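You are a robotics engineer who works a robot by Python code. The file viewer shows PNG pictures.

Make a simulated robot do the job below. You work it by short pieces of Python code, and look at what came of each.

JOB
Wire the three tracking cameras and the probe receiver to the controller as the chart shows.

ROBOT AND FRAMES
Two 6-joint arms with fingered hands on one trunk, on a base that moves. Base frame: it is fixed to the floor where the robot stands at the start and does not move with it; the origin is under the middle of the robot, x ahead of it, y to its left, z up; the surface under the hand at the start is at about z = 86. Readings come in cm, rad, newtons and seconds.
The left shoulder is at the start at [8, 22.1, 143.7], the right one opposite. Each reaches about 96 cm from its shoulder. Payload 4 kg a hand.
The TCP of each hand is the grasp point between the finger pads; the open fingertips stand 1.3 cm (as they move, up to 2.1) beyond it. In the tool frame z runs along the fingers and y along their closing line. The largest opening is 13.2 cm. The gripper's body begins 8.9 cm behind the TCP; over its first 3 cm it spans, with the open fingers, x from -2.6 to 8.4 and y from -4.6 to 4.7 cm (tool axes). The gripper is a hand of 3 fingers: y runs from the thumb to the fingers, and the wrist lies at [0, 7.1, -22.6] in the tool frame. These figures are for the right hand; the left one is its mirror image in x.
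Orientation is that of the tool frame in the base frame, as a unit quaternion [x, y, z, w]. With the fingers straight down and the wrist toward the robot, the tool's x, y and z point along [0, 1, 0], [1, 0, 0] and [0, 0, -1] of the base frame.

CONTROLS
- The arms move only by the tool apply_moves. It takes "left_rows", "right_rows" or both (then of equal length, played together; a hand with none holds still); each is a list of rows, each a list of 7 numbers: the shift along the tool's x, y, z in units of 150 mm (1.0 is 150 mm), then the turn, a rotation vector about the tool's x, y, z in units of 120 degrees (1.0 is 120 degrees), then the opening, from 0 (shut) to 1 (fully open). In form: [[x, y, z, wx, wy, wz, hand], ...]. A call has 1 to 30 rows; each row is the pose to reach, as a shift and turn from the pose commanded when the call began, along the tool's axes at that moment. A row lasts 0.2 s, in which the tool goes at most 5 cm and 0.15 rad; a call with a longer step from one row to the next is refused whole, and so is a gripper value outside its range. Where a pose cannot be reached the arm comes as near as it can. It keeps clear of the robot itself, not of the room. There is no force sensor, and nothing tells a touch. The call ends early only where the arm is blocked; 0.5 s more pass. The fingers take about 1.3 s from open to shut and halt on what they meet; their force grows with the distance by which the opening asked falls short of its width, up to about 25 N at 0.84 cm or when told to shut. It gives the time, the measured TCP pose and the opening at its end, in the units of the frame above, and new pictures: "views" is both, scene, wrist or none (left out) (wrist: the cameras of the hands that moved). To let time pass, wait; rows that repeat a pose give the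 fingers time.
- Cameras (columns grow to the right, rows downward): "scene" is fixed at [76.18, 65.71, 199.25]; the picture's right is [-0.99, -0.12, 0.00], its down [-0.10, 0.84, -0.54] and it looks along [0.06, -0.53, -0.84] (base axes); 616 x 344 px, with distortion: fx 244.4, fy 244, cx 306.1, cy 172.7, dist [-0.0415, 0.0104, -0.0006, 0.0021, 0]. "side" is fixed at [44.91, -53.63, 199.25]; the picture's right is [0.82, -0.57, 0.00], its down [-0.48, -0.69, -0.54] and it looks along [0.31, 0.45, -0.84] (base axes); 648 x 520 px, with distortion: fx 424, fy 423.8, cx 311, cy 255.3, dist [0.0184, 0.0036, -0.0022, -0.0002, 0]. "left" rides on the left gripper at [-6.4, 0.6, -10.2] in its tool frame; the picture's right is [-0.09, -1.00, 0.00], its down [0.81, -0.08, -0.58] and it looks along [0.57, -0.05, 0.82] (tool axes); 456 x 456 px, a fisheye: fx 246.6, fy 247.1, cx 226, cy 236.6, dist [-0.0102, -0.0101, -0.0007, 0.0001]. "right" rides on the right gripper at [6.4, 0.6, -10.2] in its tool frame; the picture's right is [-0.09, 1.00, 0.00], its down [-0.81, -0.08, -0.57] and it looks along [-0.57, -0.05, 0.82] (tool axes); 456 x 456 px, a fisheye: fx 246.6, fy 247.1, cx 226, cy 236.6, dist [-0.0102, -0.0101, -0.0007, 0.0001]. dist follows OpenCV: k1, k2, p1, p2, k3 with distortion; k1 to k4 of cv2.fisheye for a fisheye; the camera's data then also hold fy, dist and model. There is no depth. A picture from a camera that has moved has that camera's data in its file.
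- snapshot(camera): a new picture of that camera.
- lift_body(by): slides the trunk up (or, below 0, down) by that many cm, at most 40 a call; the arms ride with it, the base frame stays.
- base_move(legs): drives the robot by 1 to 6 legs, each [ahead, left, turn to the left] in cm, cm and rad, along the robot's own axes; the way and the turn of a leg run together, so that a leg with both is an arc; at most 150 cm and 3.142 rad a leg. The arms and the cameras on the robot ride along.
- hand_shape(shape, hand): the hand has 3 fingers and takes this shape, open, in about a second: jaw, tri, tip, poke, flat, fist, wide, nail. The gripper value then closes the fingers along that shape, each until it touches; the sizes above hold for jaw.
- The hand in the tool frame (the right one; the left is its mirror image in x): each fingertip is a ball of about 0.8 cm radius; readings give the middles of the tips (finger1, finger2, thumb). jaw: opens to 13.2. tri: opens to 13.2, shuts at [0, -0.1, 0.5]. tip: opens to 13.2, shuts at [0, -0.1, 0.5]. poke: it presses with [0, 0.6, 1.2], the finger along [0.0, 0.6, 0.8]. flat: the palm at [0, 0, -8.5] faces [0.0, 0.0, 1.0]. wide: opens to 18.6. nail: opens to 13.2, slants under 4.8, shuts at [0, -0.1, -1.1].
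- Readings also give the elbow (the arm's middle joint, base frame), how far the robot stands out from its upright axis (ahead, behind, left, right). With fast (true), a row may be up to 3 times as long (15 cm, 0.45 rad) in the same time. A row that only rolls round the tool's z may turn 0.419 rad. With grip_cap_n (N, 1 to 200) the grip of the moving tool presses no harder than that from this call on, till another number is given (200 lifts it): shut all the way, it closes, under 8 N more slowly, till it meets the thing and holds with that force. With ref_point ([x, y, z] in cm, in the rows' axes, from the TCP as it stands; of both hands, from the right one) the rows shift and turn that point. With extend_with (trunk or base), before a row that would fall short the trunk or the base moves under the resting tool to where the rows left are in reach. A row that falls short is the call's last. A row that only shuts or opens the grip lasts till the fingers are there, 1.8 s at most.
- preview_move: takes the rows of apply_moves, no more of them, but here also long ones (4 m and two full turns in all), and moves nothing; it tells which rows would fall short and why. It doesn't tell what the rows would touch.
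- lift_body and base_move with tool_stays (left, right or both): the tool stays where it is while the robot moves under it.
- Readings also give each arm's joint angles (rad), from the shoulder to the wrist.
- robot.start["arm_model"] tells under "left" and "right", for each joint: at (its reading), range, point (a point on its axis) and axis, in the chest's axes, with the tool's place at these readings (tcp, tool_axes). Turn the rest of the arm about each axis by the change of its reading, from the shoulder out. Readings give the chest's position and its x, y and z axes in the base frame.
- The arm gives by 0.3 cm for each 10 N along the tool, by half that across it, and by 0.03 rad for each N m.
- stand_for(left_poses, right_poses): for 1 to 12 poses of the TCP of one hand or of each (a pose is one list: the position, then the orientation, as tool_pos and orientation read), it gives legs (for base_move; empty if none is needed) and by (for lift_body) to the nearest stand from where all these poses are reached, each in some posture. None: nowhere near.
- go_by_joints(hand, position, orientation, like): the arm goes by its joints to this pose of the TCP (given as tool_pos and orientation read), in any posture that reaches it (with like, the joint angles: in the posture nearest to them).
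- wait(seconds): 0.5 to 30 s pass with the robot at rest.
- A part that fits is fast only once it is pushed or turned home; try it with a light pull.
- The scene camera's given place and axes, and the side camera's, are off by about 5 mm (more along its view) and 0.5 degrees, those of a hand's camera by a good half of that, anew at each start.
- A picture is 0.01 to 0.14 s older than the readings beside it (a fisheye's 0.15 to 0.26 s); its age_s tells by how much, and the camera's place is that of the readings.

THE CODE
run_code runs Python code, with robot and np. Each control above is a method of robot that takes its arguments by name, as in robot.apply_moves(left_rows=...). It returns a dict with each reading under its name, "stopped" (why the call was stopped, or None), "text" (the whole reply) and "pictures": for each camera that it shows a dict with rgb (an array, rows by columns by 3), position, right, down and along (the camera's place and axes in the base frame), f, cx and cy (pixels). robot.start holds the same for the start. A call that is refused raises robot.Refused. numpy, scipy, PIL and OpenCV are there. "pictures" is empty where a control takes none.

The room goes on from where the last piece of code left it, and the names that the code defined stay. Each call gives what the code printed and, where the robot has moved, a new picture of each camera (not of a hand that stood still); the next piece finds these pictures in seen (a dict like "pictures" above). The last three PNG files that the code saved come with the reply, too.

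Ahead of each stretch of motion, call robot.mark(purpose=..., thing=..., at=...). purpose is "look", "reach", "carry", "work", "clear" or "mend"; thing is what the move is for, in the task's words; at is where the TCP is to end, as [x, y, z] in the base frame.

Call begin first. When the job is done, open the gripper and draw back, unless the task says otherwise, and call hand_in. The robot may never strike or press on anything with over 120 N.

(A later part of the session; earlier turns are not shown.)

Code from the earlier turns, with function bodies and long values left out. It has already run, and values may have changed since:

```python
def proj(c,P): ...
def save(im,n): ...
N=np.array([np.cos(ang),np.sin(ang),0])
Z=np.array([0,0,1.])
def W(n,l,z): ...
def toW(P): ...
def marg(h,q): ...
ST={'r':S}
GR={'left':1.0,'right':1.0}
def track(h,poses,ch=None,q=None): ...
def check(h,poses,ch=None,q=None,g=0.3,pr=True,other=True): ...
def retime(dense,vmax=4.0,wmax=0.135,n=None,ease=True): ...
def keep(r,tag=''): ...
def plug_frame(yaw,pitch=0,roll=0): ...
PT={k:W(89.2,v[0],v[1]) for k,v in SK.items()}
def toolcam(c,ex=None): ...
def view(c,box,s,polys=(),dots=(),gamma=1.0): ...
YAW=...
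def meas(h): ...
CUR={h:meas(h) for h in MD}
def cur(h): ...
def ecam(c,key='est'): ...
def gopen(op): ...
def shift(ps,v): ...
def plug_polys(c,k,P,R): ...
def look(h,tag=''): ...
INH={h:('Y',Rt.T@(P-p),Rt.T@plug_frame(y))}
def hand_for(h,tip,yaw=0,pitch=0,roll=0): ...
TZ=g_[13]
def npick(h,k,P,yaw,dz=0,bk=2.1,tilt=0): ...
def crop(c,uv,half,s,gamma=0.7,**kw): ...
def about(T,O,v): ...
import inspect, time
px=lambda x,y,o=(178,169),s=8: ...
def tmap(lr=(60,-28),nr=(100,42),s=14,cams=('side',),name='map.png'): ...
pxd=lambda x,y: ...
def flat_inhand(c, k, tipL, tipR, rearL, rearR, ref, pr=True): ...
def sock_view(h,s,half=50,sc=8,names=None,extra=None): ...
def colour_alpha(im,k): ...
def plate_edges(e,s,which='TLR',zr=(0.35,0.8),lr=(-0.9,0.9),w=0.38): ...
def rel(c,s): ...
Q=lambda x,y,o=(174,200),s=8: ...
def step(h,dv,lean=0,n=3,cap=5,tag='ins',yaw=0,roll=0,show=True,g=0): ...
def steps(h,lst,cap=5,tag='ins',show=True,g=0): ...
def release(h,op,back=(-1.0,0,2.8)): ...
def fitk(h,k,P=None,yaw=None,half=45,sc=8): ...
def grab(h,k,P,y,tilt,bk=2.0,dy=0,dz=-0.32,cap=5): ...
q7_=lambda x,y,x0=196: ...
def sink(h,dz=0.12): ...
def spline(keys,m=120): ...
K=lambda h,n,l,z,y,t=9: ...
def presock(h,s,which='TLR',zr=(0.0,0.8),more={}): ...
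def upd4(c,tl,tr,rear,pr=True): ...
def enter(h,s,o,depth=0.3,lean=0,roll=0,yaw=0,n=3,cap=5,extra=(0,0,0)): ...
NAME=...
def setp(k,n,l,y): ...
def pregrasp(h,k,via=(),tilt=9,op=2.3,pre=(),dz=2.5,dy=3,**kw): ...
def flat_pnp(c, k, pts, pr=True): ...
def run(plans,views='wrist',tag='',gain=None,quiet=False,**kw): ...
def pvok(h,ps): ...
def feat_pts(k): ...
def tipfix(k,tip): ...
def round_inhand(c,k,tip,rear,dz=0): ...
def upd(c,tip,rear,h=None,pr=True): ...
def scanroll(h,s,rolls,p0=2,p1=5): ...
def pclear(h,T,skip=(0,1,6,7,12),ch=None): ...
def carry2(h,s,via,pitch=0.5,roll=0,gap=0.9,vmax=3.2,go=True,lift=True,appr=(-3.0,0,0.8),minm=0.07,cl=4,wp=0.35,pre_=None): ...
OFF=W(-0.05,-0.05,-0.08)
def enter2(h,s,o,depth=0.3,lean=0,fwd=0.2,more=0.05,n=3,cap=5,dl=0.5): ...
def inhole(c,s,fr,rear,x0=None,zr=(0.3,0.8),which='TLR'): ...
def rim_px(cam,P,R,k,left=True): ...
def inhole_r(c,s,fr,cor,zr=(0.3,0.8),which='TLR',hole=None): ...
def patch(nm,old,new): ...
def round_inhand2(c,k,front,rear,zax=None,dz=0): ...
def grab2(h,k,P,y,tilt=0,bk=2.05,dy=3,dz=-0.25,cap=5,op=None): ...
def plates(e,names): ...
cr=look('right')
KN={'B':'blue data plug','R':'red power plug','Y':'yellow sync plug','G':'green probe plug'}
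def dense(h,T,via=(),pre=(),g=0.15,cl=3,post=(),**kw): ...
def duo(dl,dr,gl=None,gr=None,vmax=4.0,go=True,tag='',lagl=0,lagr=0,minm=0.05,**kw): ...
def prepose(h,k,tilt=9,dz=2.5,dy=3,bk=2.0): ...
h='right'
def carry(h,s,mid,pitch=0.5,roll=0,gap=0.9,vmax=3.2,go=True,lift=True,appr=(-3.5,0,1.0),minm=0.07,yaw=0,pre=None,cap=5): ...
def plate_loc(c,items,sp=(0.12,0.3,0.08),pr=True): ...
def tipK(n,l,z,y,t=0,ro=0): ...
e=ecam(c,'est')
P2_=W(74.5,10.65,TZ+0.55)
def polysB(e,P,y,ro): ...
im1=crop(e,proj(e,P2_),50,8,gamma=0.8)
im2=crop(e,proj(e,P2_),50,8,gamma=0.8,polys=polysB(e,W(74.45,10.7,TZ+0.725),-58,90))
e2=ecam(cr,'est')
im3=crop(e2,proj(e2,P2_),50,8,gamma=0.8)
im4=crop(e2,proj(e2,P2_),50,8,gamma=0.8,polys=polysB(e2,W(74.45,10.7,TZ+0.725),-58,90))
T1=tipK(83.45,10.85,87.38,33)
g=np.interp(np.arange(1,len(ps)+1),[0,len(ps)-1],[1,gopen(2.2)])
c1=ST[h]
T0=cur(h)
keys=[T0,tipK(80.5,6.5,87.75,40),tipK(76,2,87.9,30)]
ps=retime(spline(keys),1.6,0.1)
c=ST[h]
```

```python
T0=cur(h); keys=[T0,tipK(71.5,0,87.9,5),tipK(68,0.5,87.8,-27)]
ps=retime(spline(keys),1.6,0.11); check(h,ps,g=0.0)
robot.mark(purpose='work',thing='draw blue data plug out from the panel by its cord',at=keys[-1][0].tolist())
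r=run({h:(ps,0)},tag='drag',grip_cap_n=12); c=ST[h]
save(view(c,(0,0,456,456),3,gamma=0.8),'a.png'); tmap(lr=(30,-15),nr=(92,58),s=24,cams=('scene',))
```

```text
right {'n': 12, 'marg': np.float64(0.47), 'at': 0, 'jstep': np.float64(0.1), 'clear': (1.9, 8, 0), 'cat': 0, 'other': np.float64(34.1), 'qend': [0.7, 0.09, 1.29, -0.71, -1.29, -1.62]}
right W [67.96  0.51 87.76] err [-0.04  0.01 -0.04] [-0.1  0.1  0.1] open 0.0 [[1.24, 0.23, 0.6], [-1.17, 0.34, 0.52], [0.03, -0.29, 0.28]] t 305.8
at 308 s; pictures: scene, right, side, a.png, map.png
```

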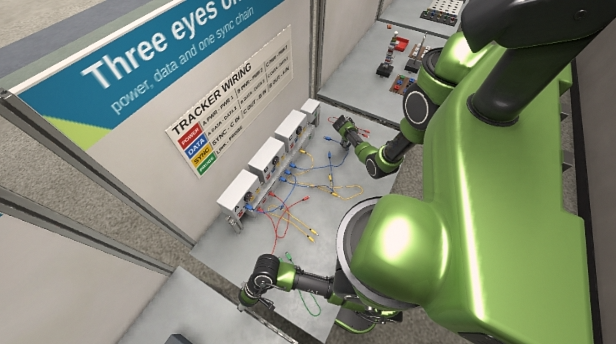

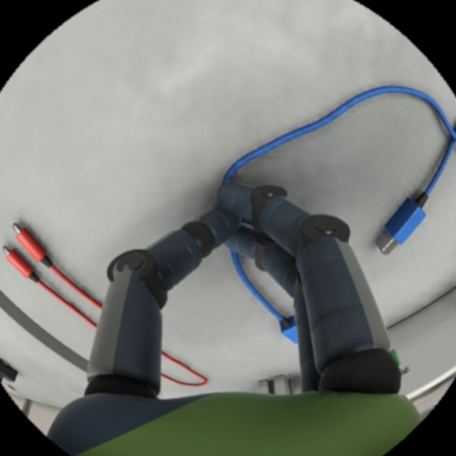

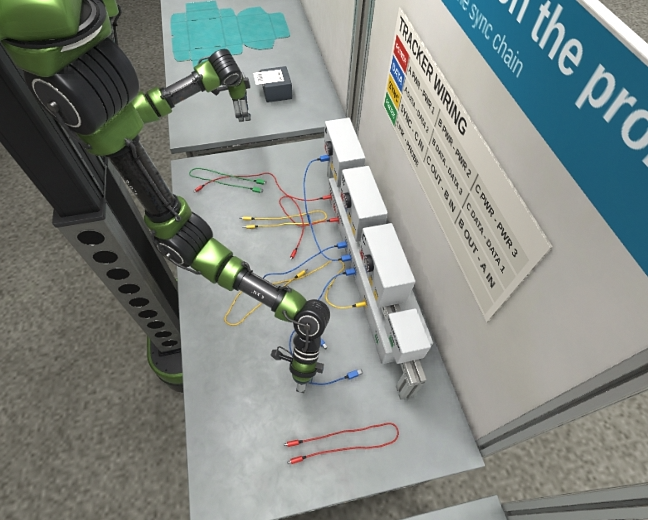

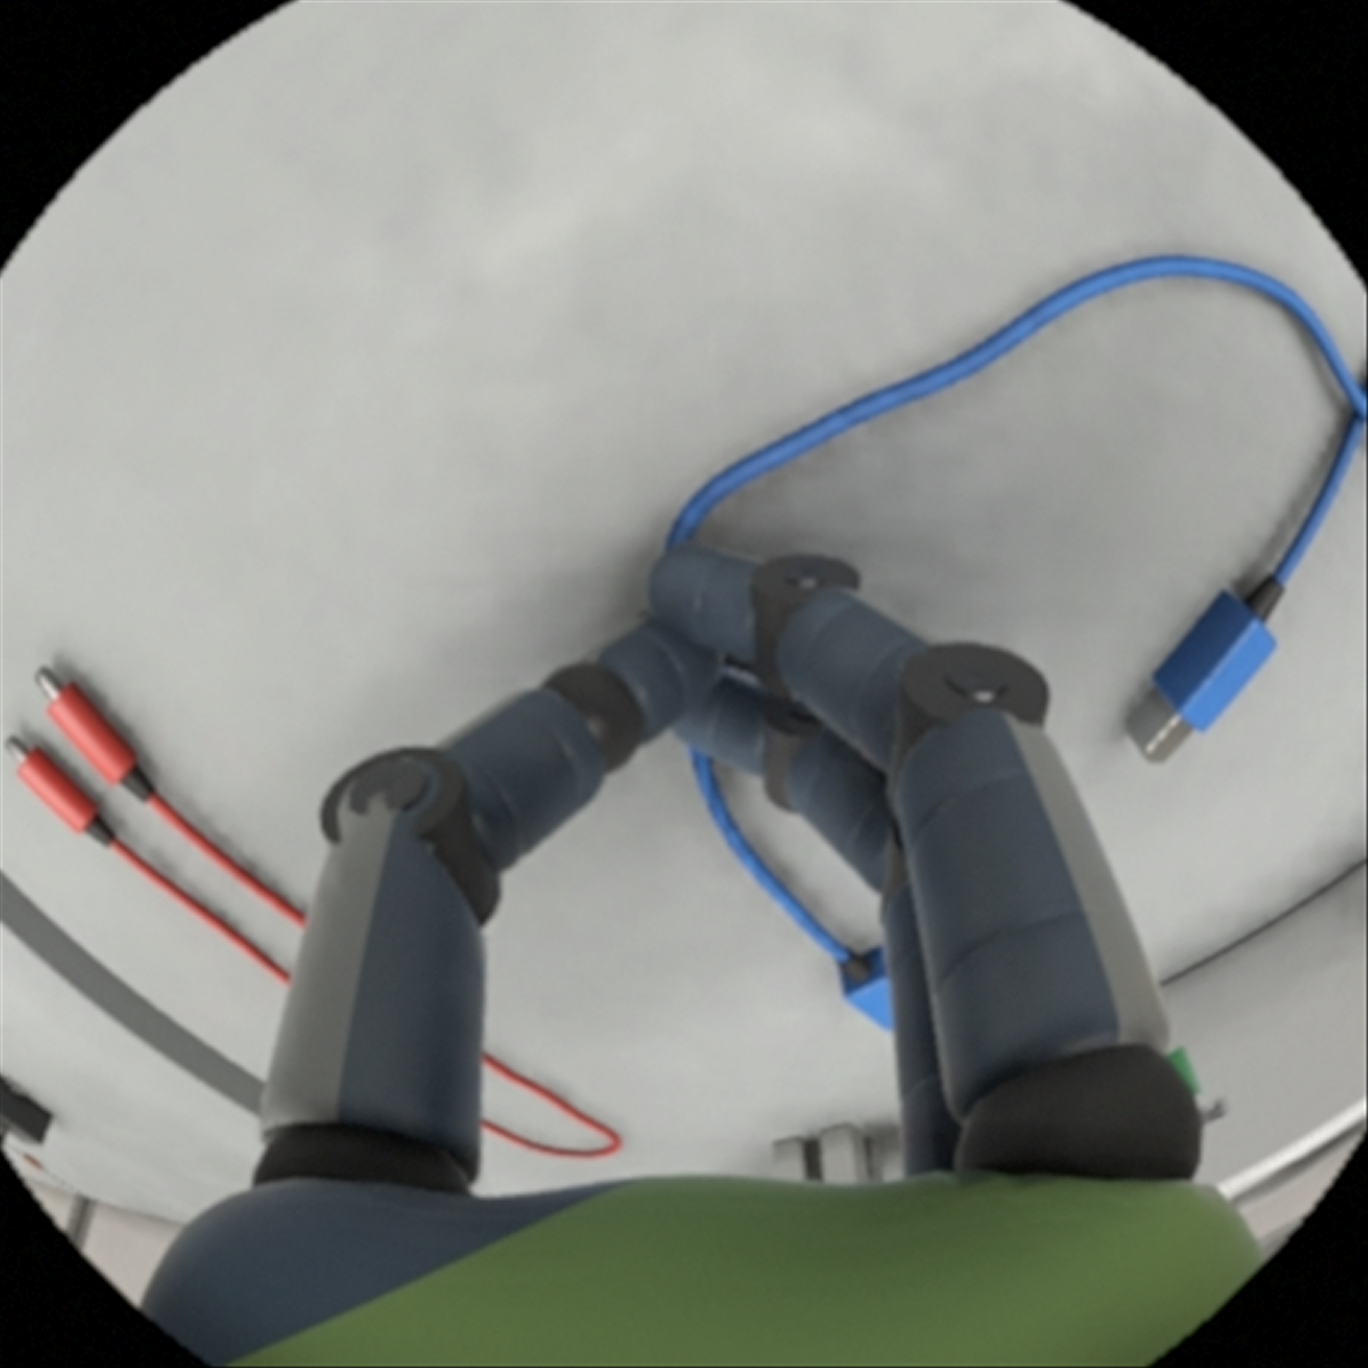

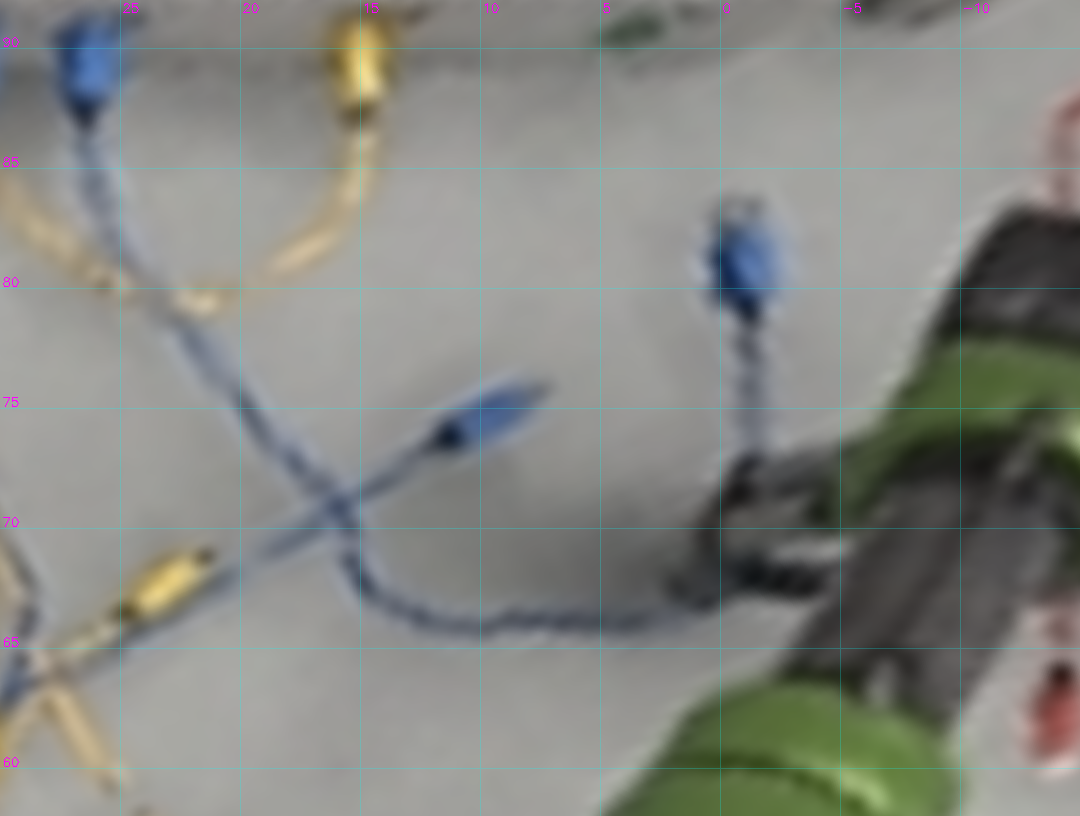

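```python
setp('B1a',80.7,-0.5,5); T0=cur(h); T1=K(h,78,-0.3,92,3,8)
robot.mark(purpose='clear',thing='cord of the blue data lead',at=T1[0].tolist())
run({h:([T0],gopen(2.2))},views='none'); CUR[h]=T0
ps=retime(spline([T0,tipK(69.5,0.3,90.3,-22,1),T1]),3.0,0.12); check(h,ps,g=0.3)
r=run({h:(ps,None)},views='none')
r=keep(robot.hand_shape(shape='nail',hand='right')); GR[h]=1.0; time.sleep(0.35)
c=look(h); c['meas']=meas(h); P,y=fitk(h,'B1a')
```

```text
right W [67.97  0.49 87.84] err [-0.01 -0.02  0.06] [-0.2  0.1  0.1] open 2.21  t 308.9
right {'n': 7, 'marg': np.float64(0.72), 'at': 0, 'jstep': np.float64(0.09), 'clear': (2.7, 8, 0), 'cat': 0, 'other': np.float64(34.1), 'qend': [0.65, 0.15, 1.31, -0.55, -0.96, -2.01]}
right W [78.16 -0.28 90.9 ] err [ 0.01  0.01 -0.01] [-0.  -0.1  0. ] open 2.23  t 310.7
plug moved by [ 0.16 -0.91] yaw -56.6 rms 0.18 1019
crop origin 169 170 scale 8
at 312 s; pictures: scene, right, side, d1.png
```

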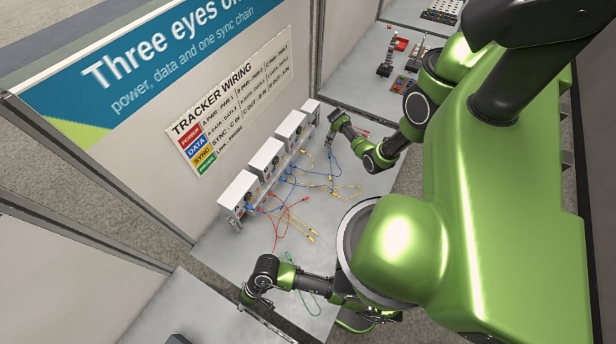

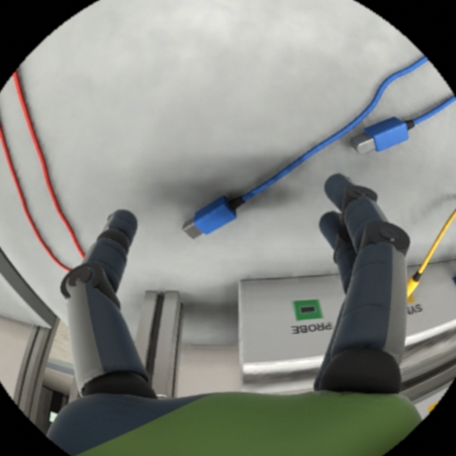

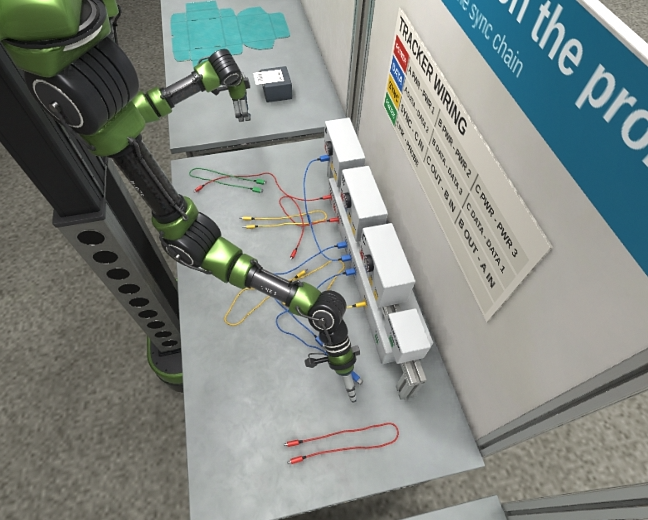

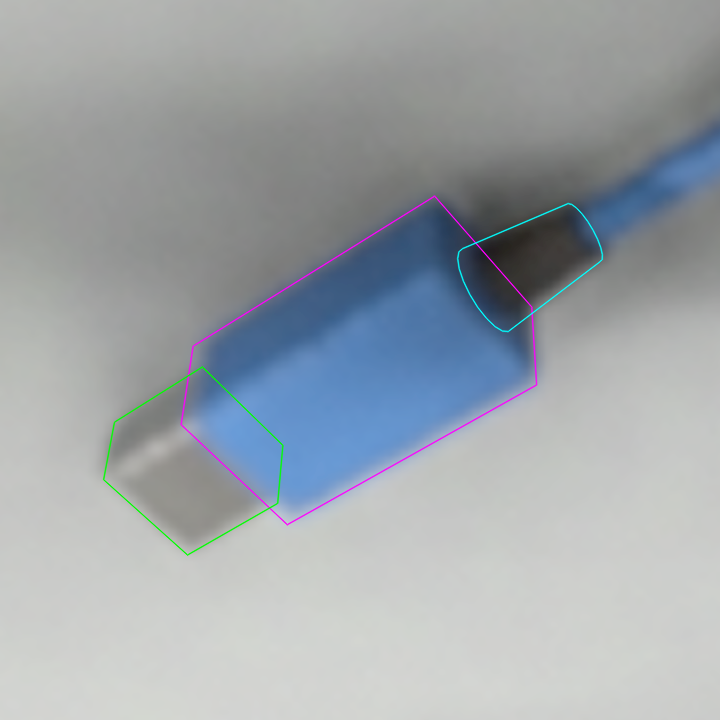

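```python
setp('B1a',*toW(P+OFF)[:2],y); print(toW(PT['B1a']),y)
for t,dy in ((10,3),(10,6),(10,9),(10,12),(12,5)):
    T=npick('right','B',PT['B1a'],YAW['B1a'],-0.32+1.2*np.sin(np.radians(t)),2.1,t); T=about(T,T[0],Z*dy); print(t,dy,pclear('right',T))
tmap(lr=(30,-15),nr=(92,58),s=24,cams=('right',))
```

```text
[80.86424155 -1.40648325 86.69036042] -56.57323890784447
10 3 (1.0, 1, 36, 0.3)
10 6 (1.3, 1, 36, 0.34)
10 9 (1.6, 1, 36, 0.37)
10 12 (2.0, 1, 36, 0.41)
12 5 (1.5, 1, 36, 0.38)
at 312 s; pictures: map.png
```

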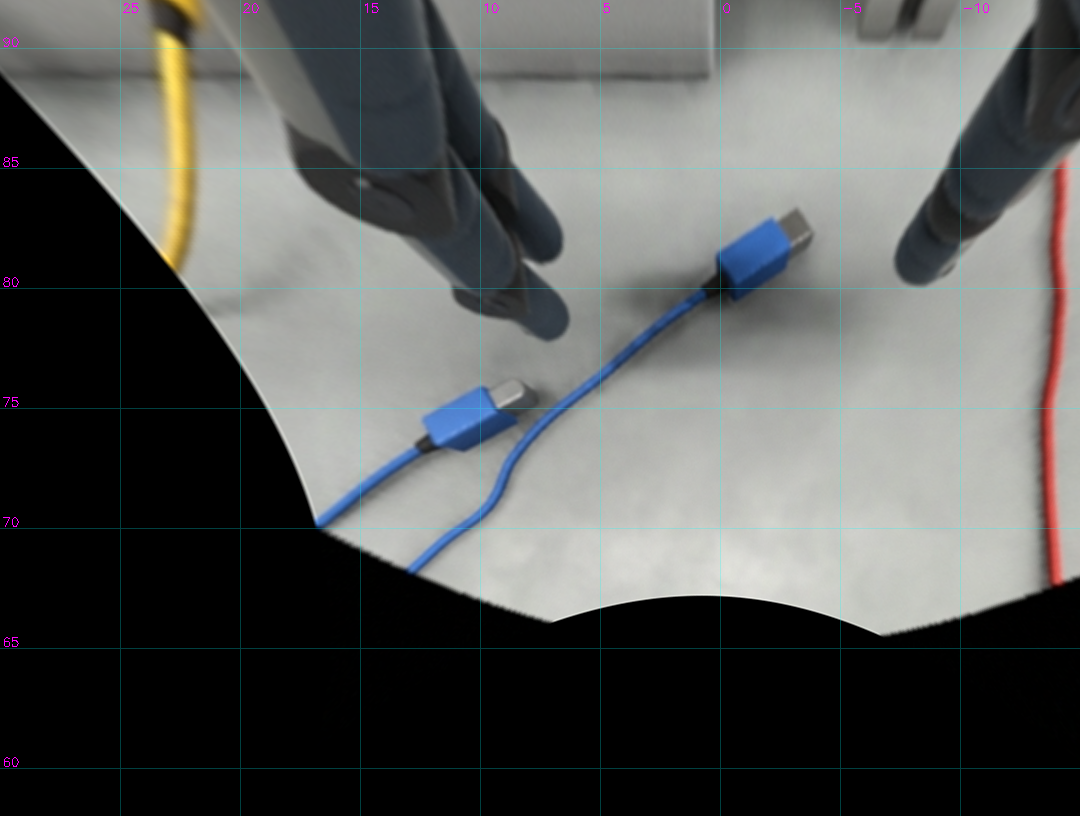

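```python
P,y=pregrasp(h,'B1a',tilt=10,op=2.3,dy=2,dz=2.2)
```

```text
right {'n': 10, 'marg': np.float64(0.55), 'at': 8, 'jstep': np.float64(0.15), 'clear': (0.3, 0, 7), 'cat': 9, 'other': np.float64(36.3), 'qend': [0.54, 0.46, 0.77, -0.71, -1.45, -0.92]}
NOT RUN [[78.0, -0.0, 91.0], [79.0, -1.0, 90.0], [80.0, -0.0, 89.0], [79.0, -1.0, 89.0], [80.0, -1.0, 89.0]]
at 312 s; pictures: none, as the robot has not moved
```

```python
P,y=pregrasp(h,'B1a',tilt=10,op=2.3,dy=2,dz=2.2,mincl=0.0)
```

```text
right {'n': 10, 'marg': np.float64(0.55), 'at': 8, 'jstep': np.float64(0.15), 'clear': (0.3, 0, 7), 'cat': 9, 'other': np.float64(36.3), 'qend': [0.54, 0.46, 0.77, -0.71, -1.45, -0.92]}
right W [80.57 -0.88 88.19] err [-0.09  0.09 -0.04] [ 0.  -0.1  0.1] open 2.61  t 314.2
plug moved by [0.17 0.17] yaw -56.9 rms 0.21 1232
crop origin 188 165 scale 8
at 314 s; pictures: scene, right, side, d1.png
```

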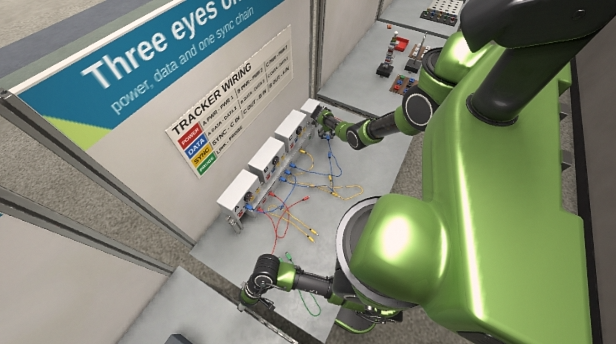

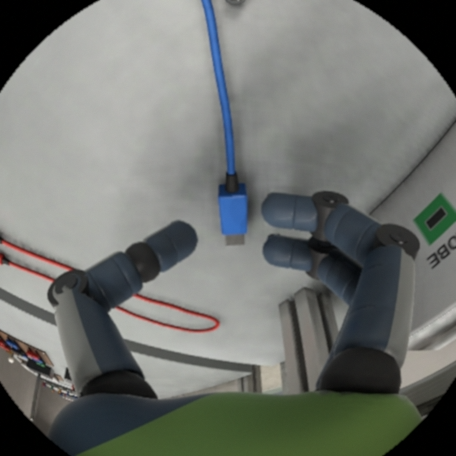

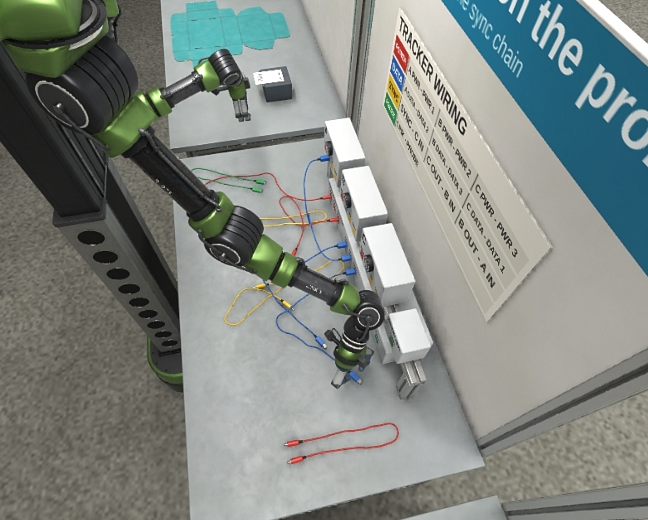

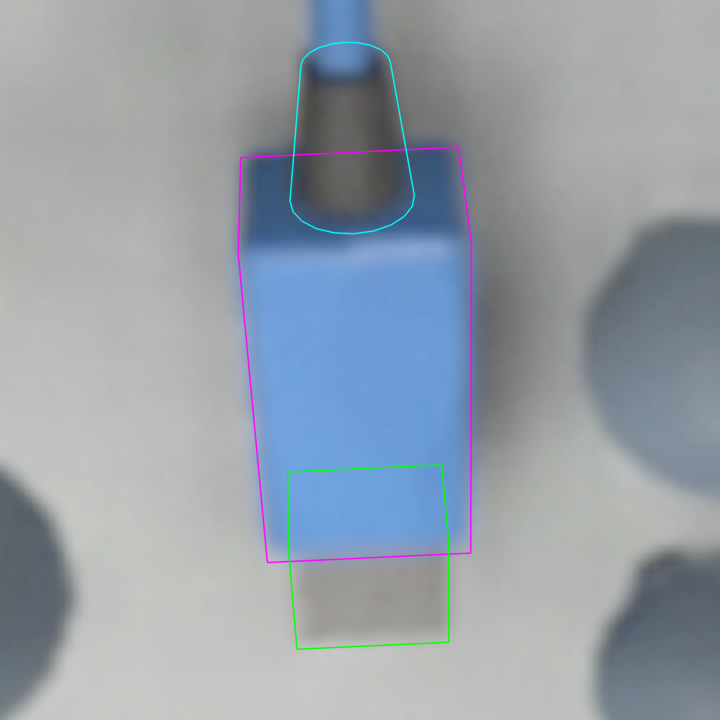

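```python
cg=grab2(h,'B1a',P,y,tilt=10,bk=2.25,dy=2,dz=-0.3)
```

```text
right W [80.61 -0.51 85.99] err [-0.09  0.08  0.12] [-0.  -0.  -0.1] open 2.39  t 315.3
right W [80.6  -0.5  85.98] err [-0.1   0.09  0.12] [ 0.  -0.1 -0.1] open 0.9 [[1.19, 1.13, -1.08], [-1.19, 1.41, -1.07], [-0.01, -1.24, -1.23]] t 316.5
at 317 s; pictures: scene, right, side, d1.png
```

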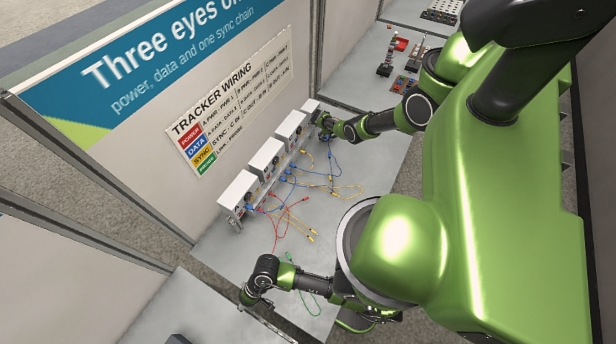

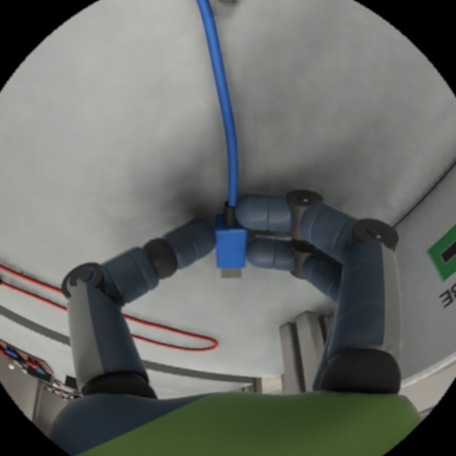

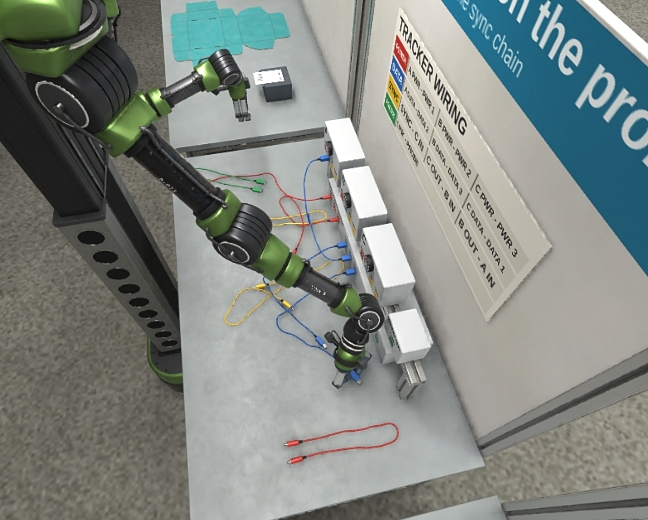

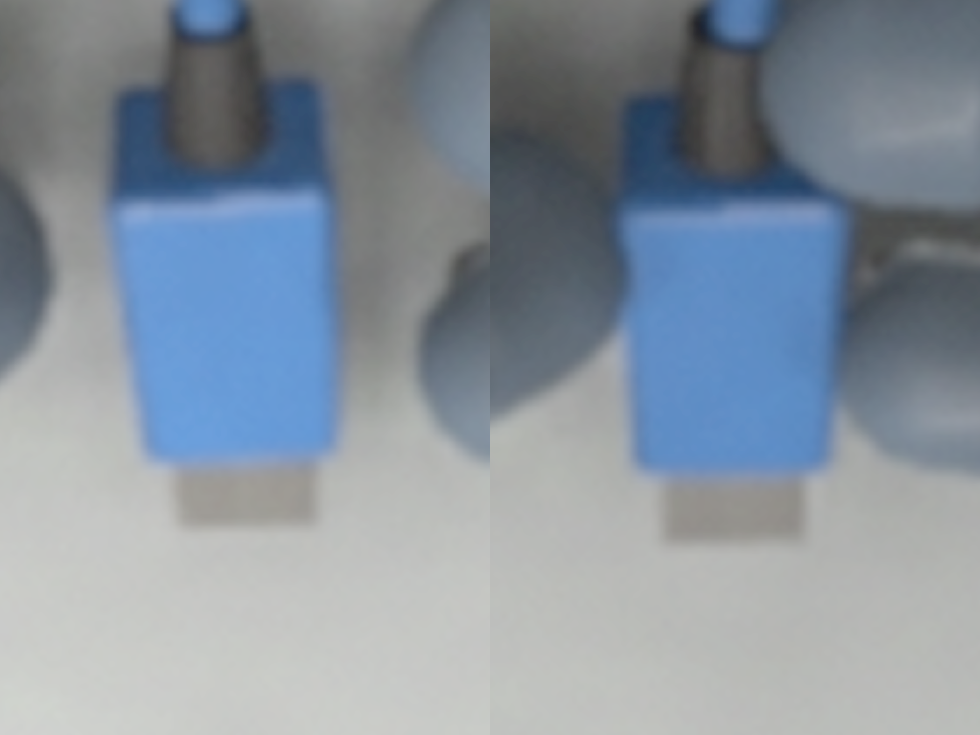

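```python
INH[h]=flat_inhand(cg,'B',q7_(663,543),q7_(806,541),q7_(619,216),q7_(848,212),cg); print(INH[h][1].round(2))
for p in (0,2,4):
    print(p,pclear(h,hand_for(h,PT['BDATA'],0,p,0)),pclear(h,hand_for(h,PT['BDATA']+N*1.08,0,p,0)))
T0=cur(h); pre=[shift(T0,Z*z) for z in (0.25,0.7,1.4)]
mid=[K(h,79,1,94,-45,14),K(h,79,10,104,-25,23),K(h,80,22,108,-10,28),K(h,81,34,106.5,0,25)]
ok=carry(h,'BDATA',mid,pitch=1.5,roll=0,gap=0.9,pre=pre,appr=(-2.2,-1.0,0.5),vmax=3.0)
if ok: c=presock(h,'BDATA')
```

```text
len 3.69 tipw 1.13 w 1.44 skew 0.8 0.2 tip in tool [-3.14 -0.16 -0.16] dir [-0.982 -0.078  0.173]
[-0.76  0.03 -0.58]
0 (0.9, 5, 14, 0.21) (0.1, 5, 14, 0.23)
2 (1.1, 5, 14, 0.24) (0.3, 5, 14, 0.25)
4 (1.2, 5, 14, 0.26) (0.4, 5, 14, 0.27)
right {'n': 24, 'marg': np.float64(0.2), 'at': 21, 'jstep': np.float64(0.22), 'clear': (0.0, 8, 0), 'cat': 0, 'other': np.float64(25.4), 'qend': [-0.39, 0.14, 1.65, -0.74, -1.79, -1.35]}
at face (1.0, 5, 14, 0.23) lean 11.5
preview: every row is in reach
NOT RUN [([81.0, -1.0, 86.0], 0.6), ([81.0, -1.0, 87.0], 0.58), ([80.0, -0.0, 90.0], 0.53), ([79.0, 2.0, 95.0], 0.51), ([79.0, 6.0, 100.0], 0.51), ([79.0, 10.0, 103.0], 0.51), ([80.0, 16.0, 106.0], 0.51), ([80.0, 21.0, 107.0], 0.49), ([81.0, 27.0, 107.0], 0.47), ([81.0, 33.0, 106.0], 0.39), ([82.0, 39.0, 104.0], 0.25), ([85.0, 42.0, 102.0], 0.21)]
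at 317 s; pictures: scene, side
```

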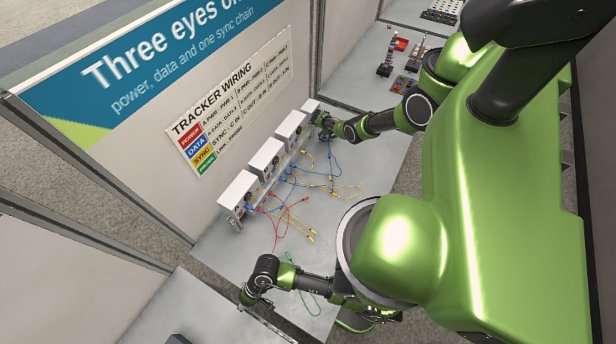

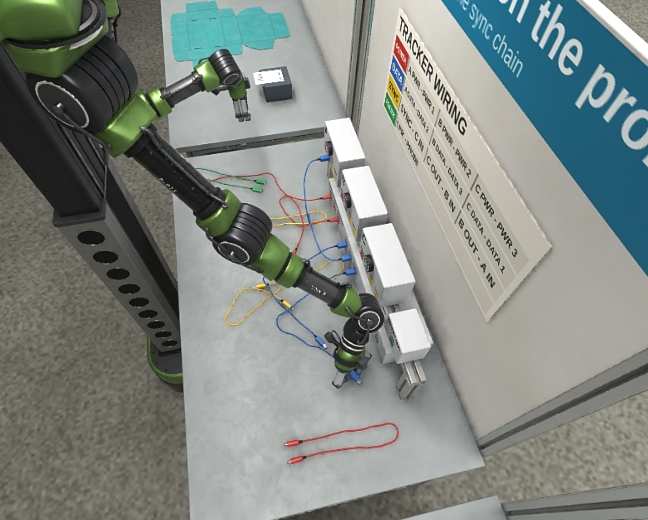

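```python
def carry(h,s,mid,pitch=0.5,roll=0,gap=0.9,vmax=3.2,go=True,lift=True,appr=(-3.5,0,1.0),minm=0.07,yaw=0,pre=None,cap=5,wmax=0.11):
    S=PT[s]; Tp=hand_for(h,S-gap*N-OFF,yaw,pitch,roll); T0=cur(h)
    if pre is None: pre=[shift(T0,Z*z) for z in (0.25,0.7,1.4)] if lift else []
    ps=pre+retime(spline([pre[-1] if pre else T0]+list(mid)+[shift(Tp,W(*appr)),Tp]),vmax,wmax); d=check(h,ps[len(pre):],g=0.1); print('at face',pclear(h,shift(Tp,gap*N)),'lean %.1f'%np.degrees(np.arcsin(Tp[1][:,2]@N))); pv_=pvok(h,ps)
    if not(go and d and d['marg']>minm and d['clear'][0]>0.1 and d['other']>1.5 and d['jstep']<0.4 and 'every row' in pv_):
        if d: print('NOT RUN',[(toW(p[0]).round(0).tolist(),float(round(marg(h,q),2))) for p,q in zip(ps[::2],track(h,ps)[::2])])
        return False
    robot.mark(purpose='carry',thing=KN[INH[h][0]]+' to '+NAME[s],at=Tp[0].tolist())
    r=run({h:(ps,0)},tag='pre'+s,grip_cap_n=cap); return not r['bad']
ok=carry(h,'BDATA',mid,pitch=1.5,roll=0,gap=0.9,pre=pre,appr=(-2.2,-1.0,0.5),vmax=3.0)
if ok: c=presock(h,'BDATA')
```

```text
right {'n': 21, 'marg': np.float64(0.2), 'at': 18, 'jstep': np.float64(0.26), 'clear': (0.9, 1, 36), 'cat': 0, 'other': np.float64(25.4), 'qend': [-0.39, 0.14, 1.65, -0.74, -1.79, -1.35]}
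at face (1.0, 5, 14, 0.23) lean 11.5
preview: every row is in reach
right W [ 85.12  42.41 102.17] err [-0.23 -0.02  0.  ] [ 0.  -0.1  0.1] open 0.94 [[1.19, 1.13, -1.08], [-1.19, 1.41, -1.07], [-0.01, -1.24, -1.23]] t 322.6
loc-cmd [-0.1  -0.01 -0.04] loc-meas [ 0.02 -0.   -0.04] res {'T': -0.0, 'L': 0.0, 'R': 0.0}
tip-socket [-1.06  0.03  0.05] yaw 0.1 pitch 1.6 roll 0.0 lean 11.6
at 323 s; pictures: scene, right, side, d1.png
```

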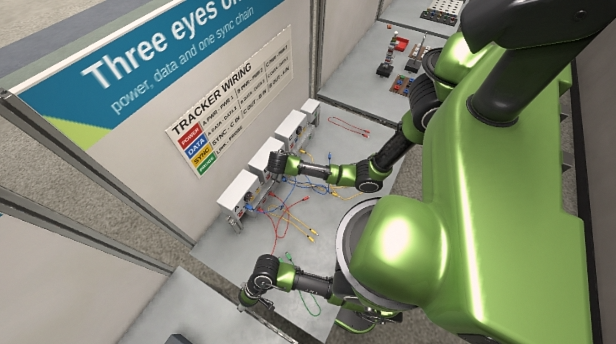

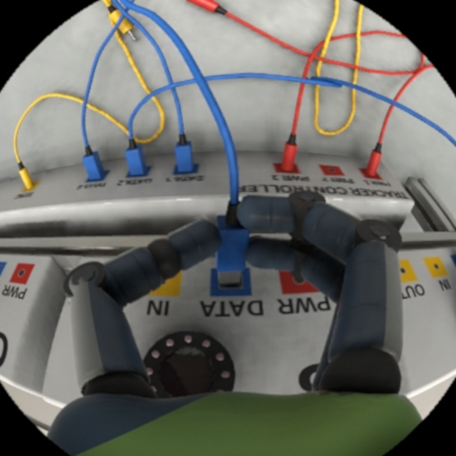

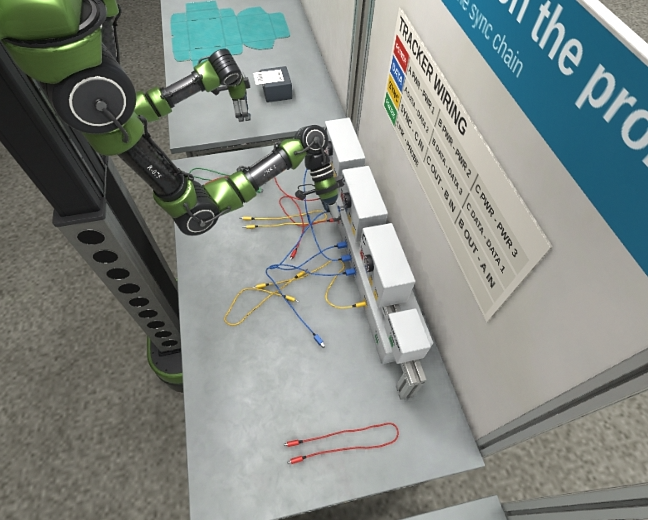

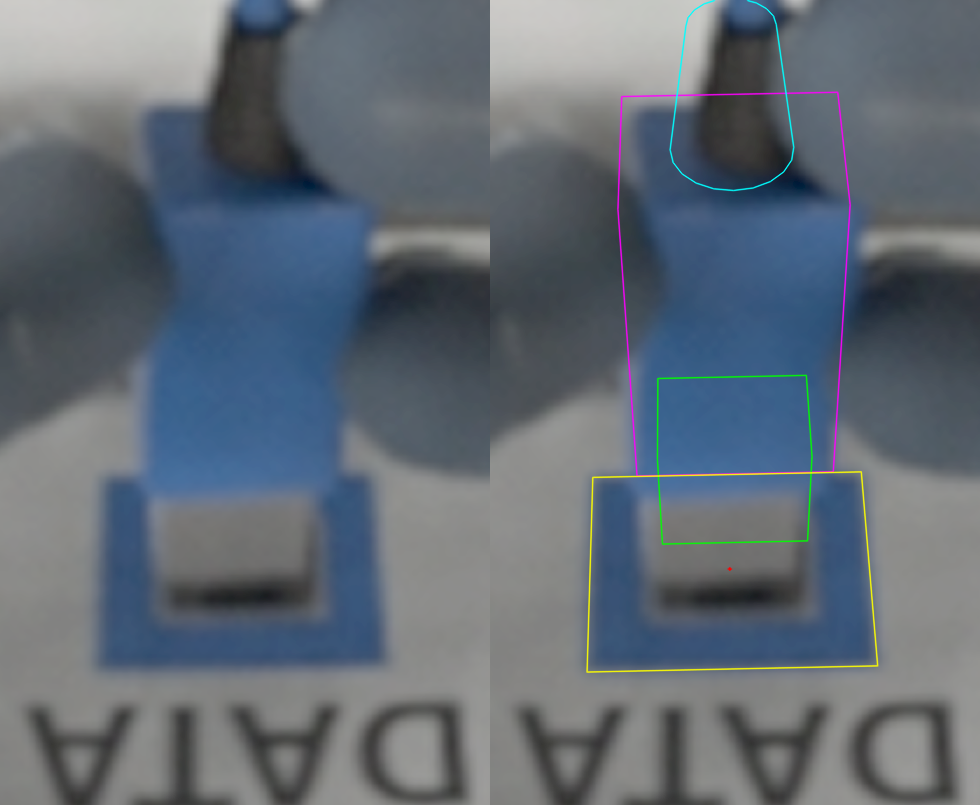

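```python
im=view(c,(206,205,256,300),14,gamma=0.8).astype(float); im=np.clip((im-20)*1.9,0,255).astype(np.uint8); save(im,'a.png')
```

```text
at 323 s; pictures: a.png
```

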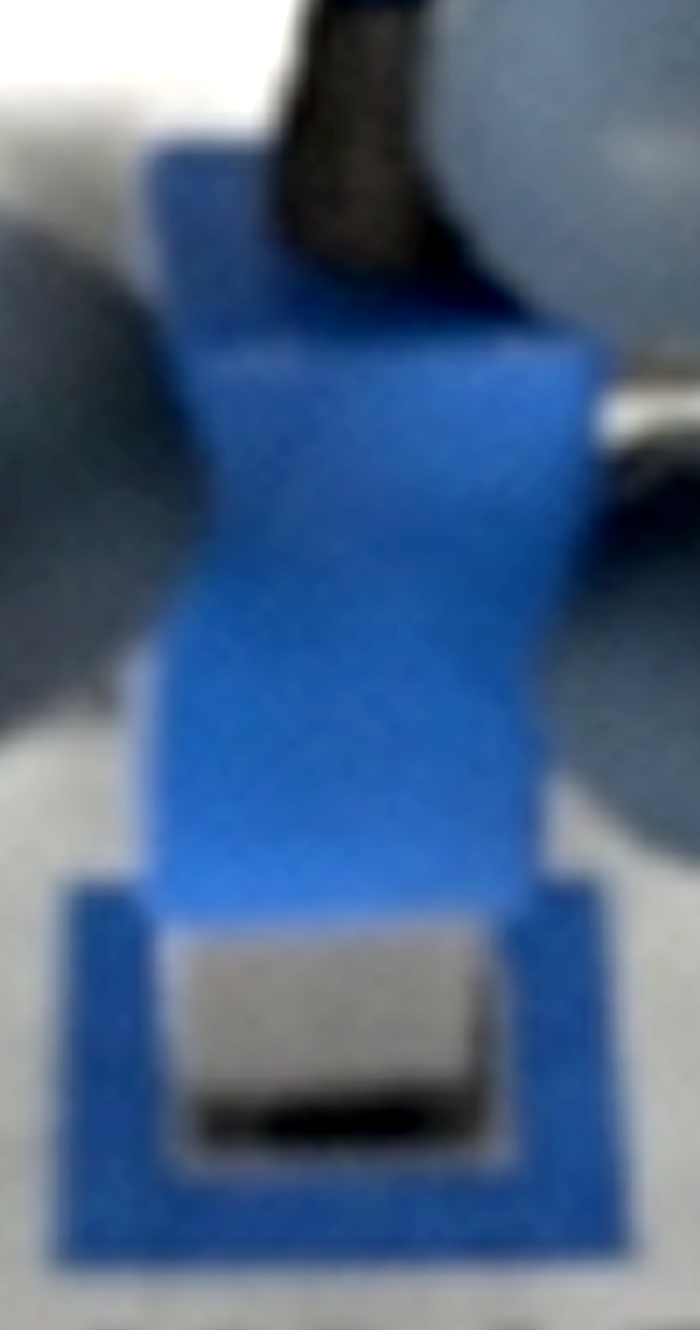

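```python
z14=lambda x,y:np.array([206+x/14,205+y/14])
pts=np.array([z14(*p) for p in [(175,1100),(468,1078),(148,933),(540,908),(165,362),(610,340),(143,148)]])
I0=INH[h]; I1=flat_pnp(c,'B',pts); INH[h]=I1; o1=rel(c,'BDATA'); INH[h]=I0
upd4(c,pts[0],pts[1],(pts[4]+pts[5])/2); o=rel(c,'BDATA'); I2=INH[h]
save(np.hstack([view(c,(196,200,266,305),7,gamma=0.6,polys=plug_polys(toolcam(c),*I)) for I in (I1,I2)]),'d1.png')
```

```text
pnp shift [-0.09 -0.   -0.1  -3.58  4.78 -5.41] rms 0.471 mid [-0.85  0.02 -0.68] tip [-3.25 -0.32 -0.47]
tip-socket [-1.01 -0.12  0.37] yaw -3.5 pitch 6.4 roll -5.3 lean 11.6
in hand: fwd 0.16 left 0.09 yaw -3.7 pitch 5.1
roll by edge -6.6
tip-socket [-0.93 -0.09  0.34] yaw -3.6 pitch 6.7 roll 0.1 lean 11.6
at 323 s; pictures: d1.png
```

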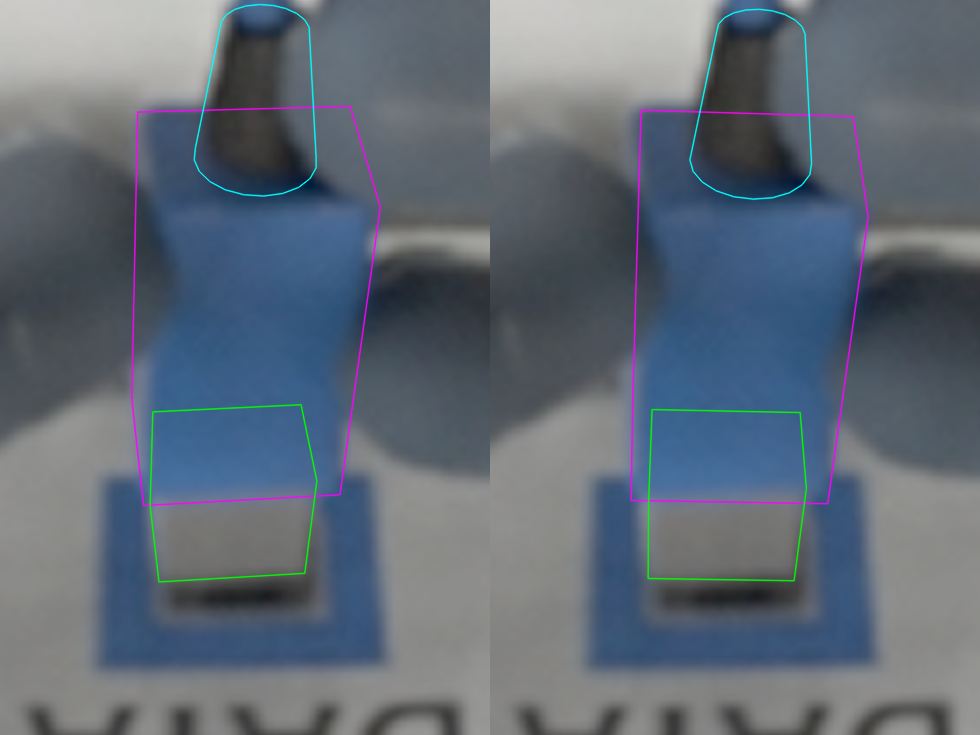

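```python
INH[h]=I1; sink(h,0.12); o=rel(c,'BDATA')
for p in (3,4.5,6.5):
    print(p,pclear(h,hand_for(h,PT['BDATA']+N*0.4,0,p,0)),'lean',np.degrees(np.arcsin(hand_for(h,PT['BDATA'],0,p,0)[1][:,2]@N)).round(1))
for p in (7,9,11): print(p,pclear(h,shift(hand_for(h,PT['BDATA']+N*1.08,0,p,0),Z*0.4)))
```

```text
tip-socket [-0.9  -0.11  0.27] yaw -3.5 pitch 6.4 roll -5.3 lean 11.6
3 (0.2, 5, 18, 0.27) lean 8.1
4.5 (0.4, 5, 18, 0.29) lean 9.6
6.5 (0.6, 5, 18, 0.31) lean 11.6
7 (0.3, 5, 18, 0.32)
9 (0.4, 5, 18, 0.35)
11 (0.6, 5, 18, 0.38)
at 323 s; pictures: none, as the robot has not moved
```

```python
c=enter(h,'BDATA',np.array([-0.93,-0.11,0.24]),depth=0.45,lean=-2.2,roll=5.3,yaw=3.5,n=4)
```

```text
clear (0.2, 5, 18, 0.27)
right W [ 86.15  42.62 102.02] err [-0.43  0.2  -0.03] [0.1 0.2 0.1] open 0.95 [[1.25, 1.42, -1.12], [-1.21, 1.41, -1.13], [0.05, -1.05, -1.26]] t 324.9
at 325 s; pictures: scene, right, side, d1.png
```

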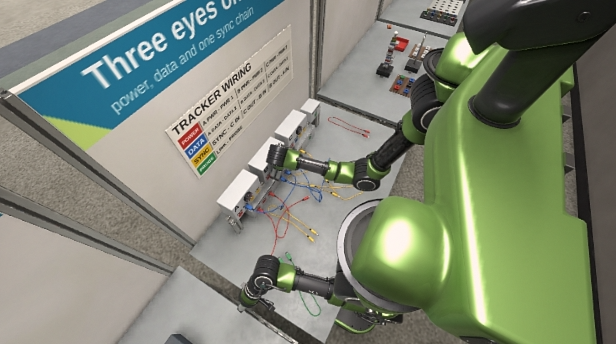

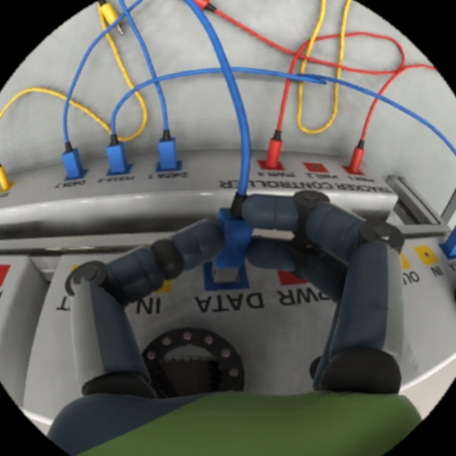

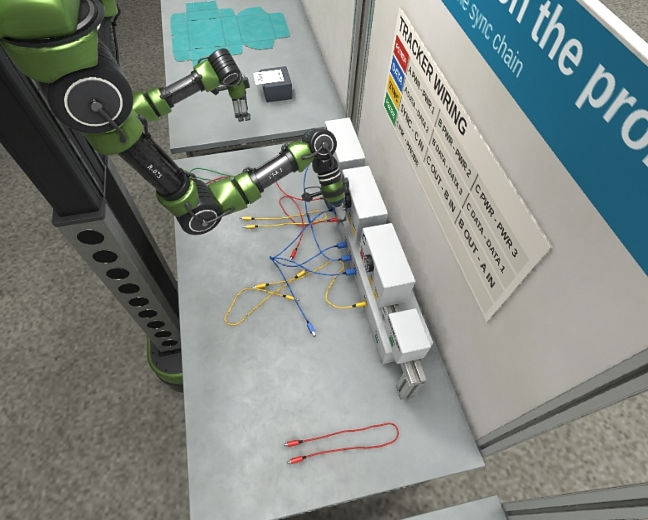

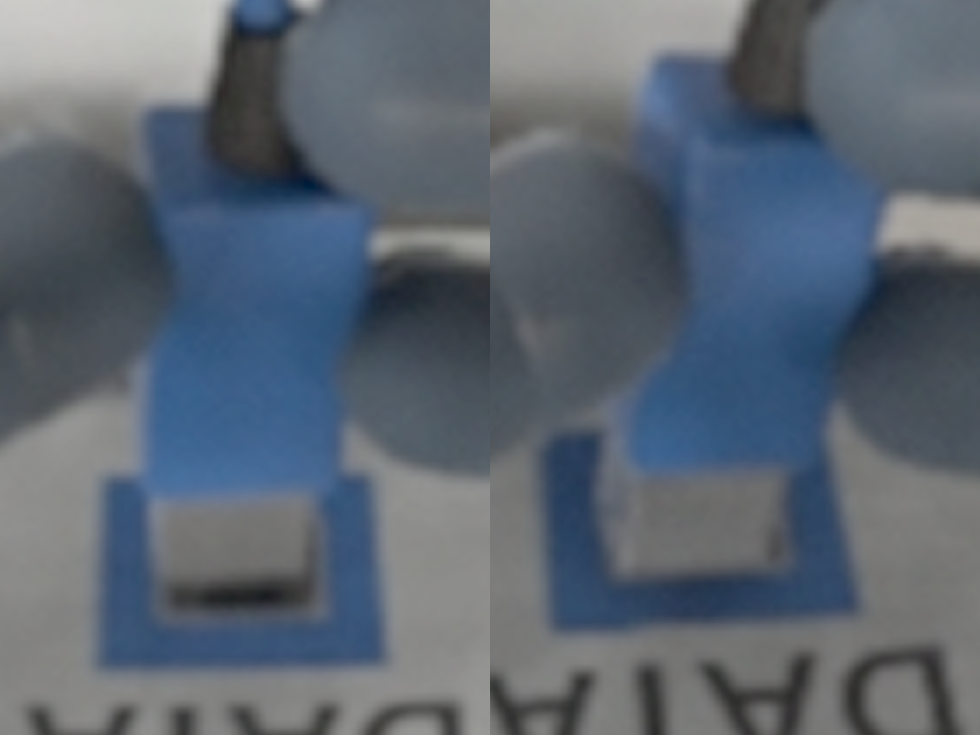

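```python
im=view(c,(206,200,256,295),14,gamma=0.8).astype(float); im=np.clip((im-20)*1.9,0,255).astype(np.uint8); save(im,'a.png')
e=plate_loc(c,{'BDATA':dict(which='TLR',zr=(0.3,0.9))})
tmap(lr=(62,5),nr=(92,50),s=26,cams=('side',))
```

```text
loc-cmd [-0.39  0.18 -0.04] loc-meas [ 0.04 -0.02 -0.01] res {'T': -0.01, 'L': -0.0, 'R': -0.0}
at 325 s; pictures: a.png, map.png
```

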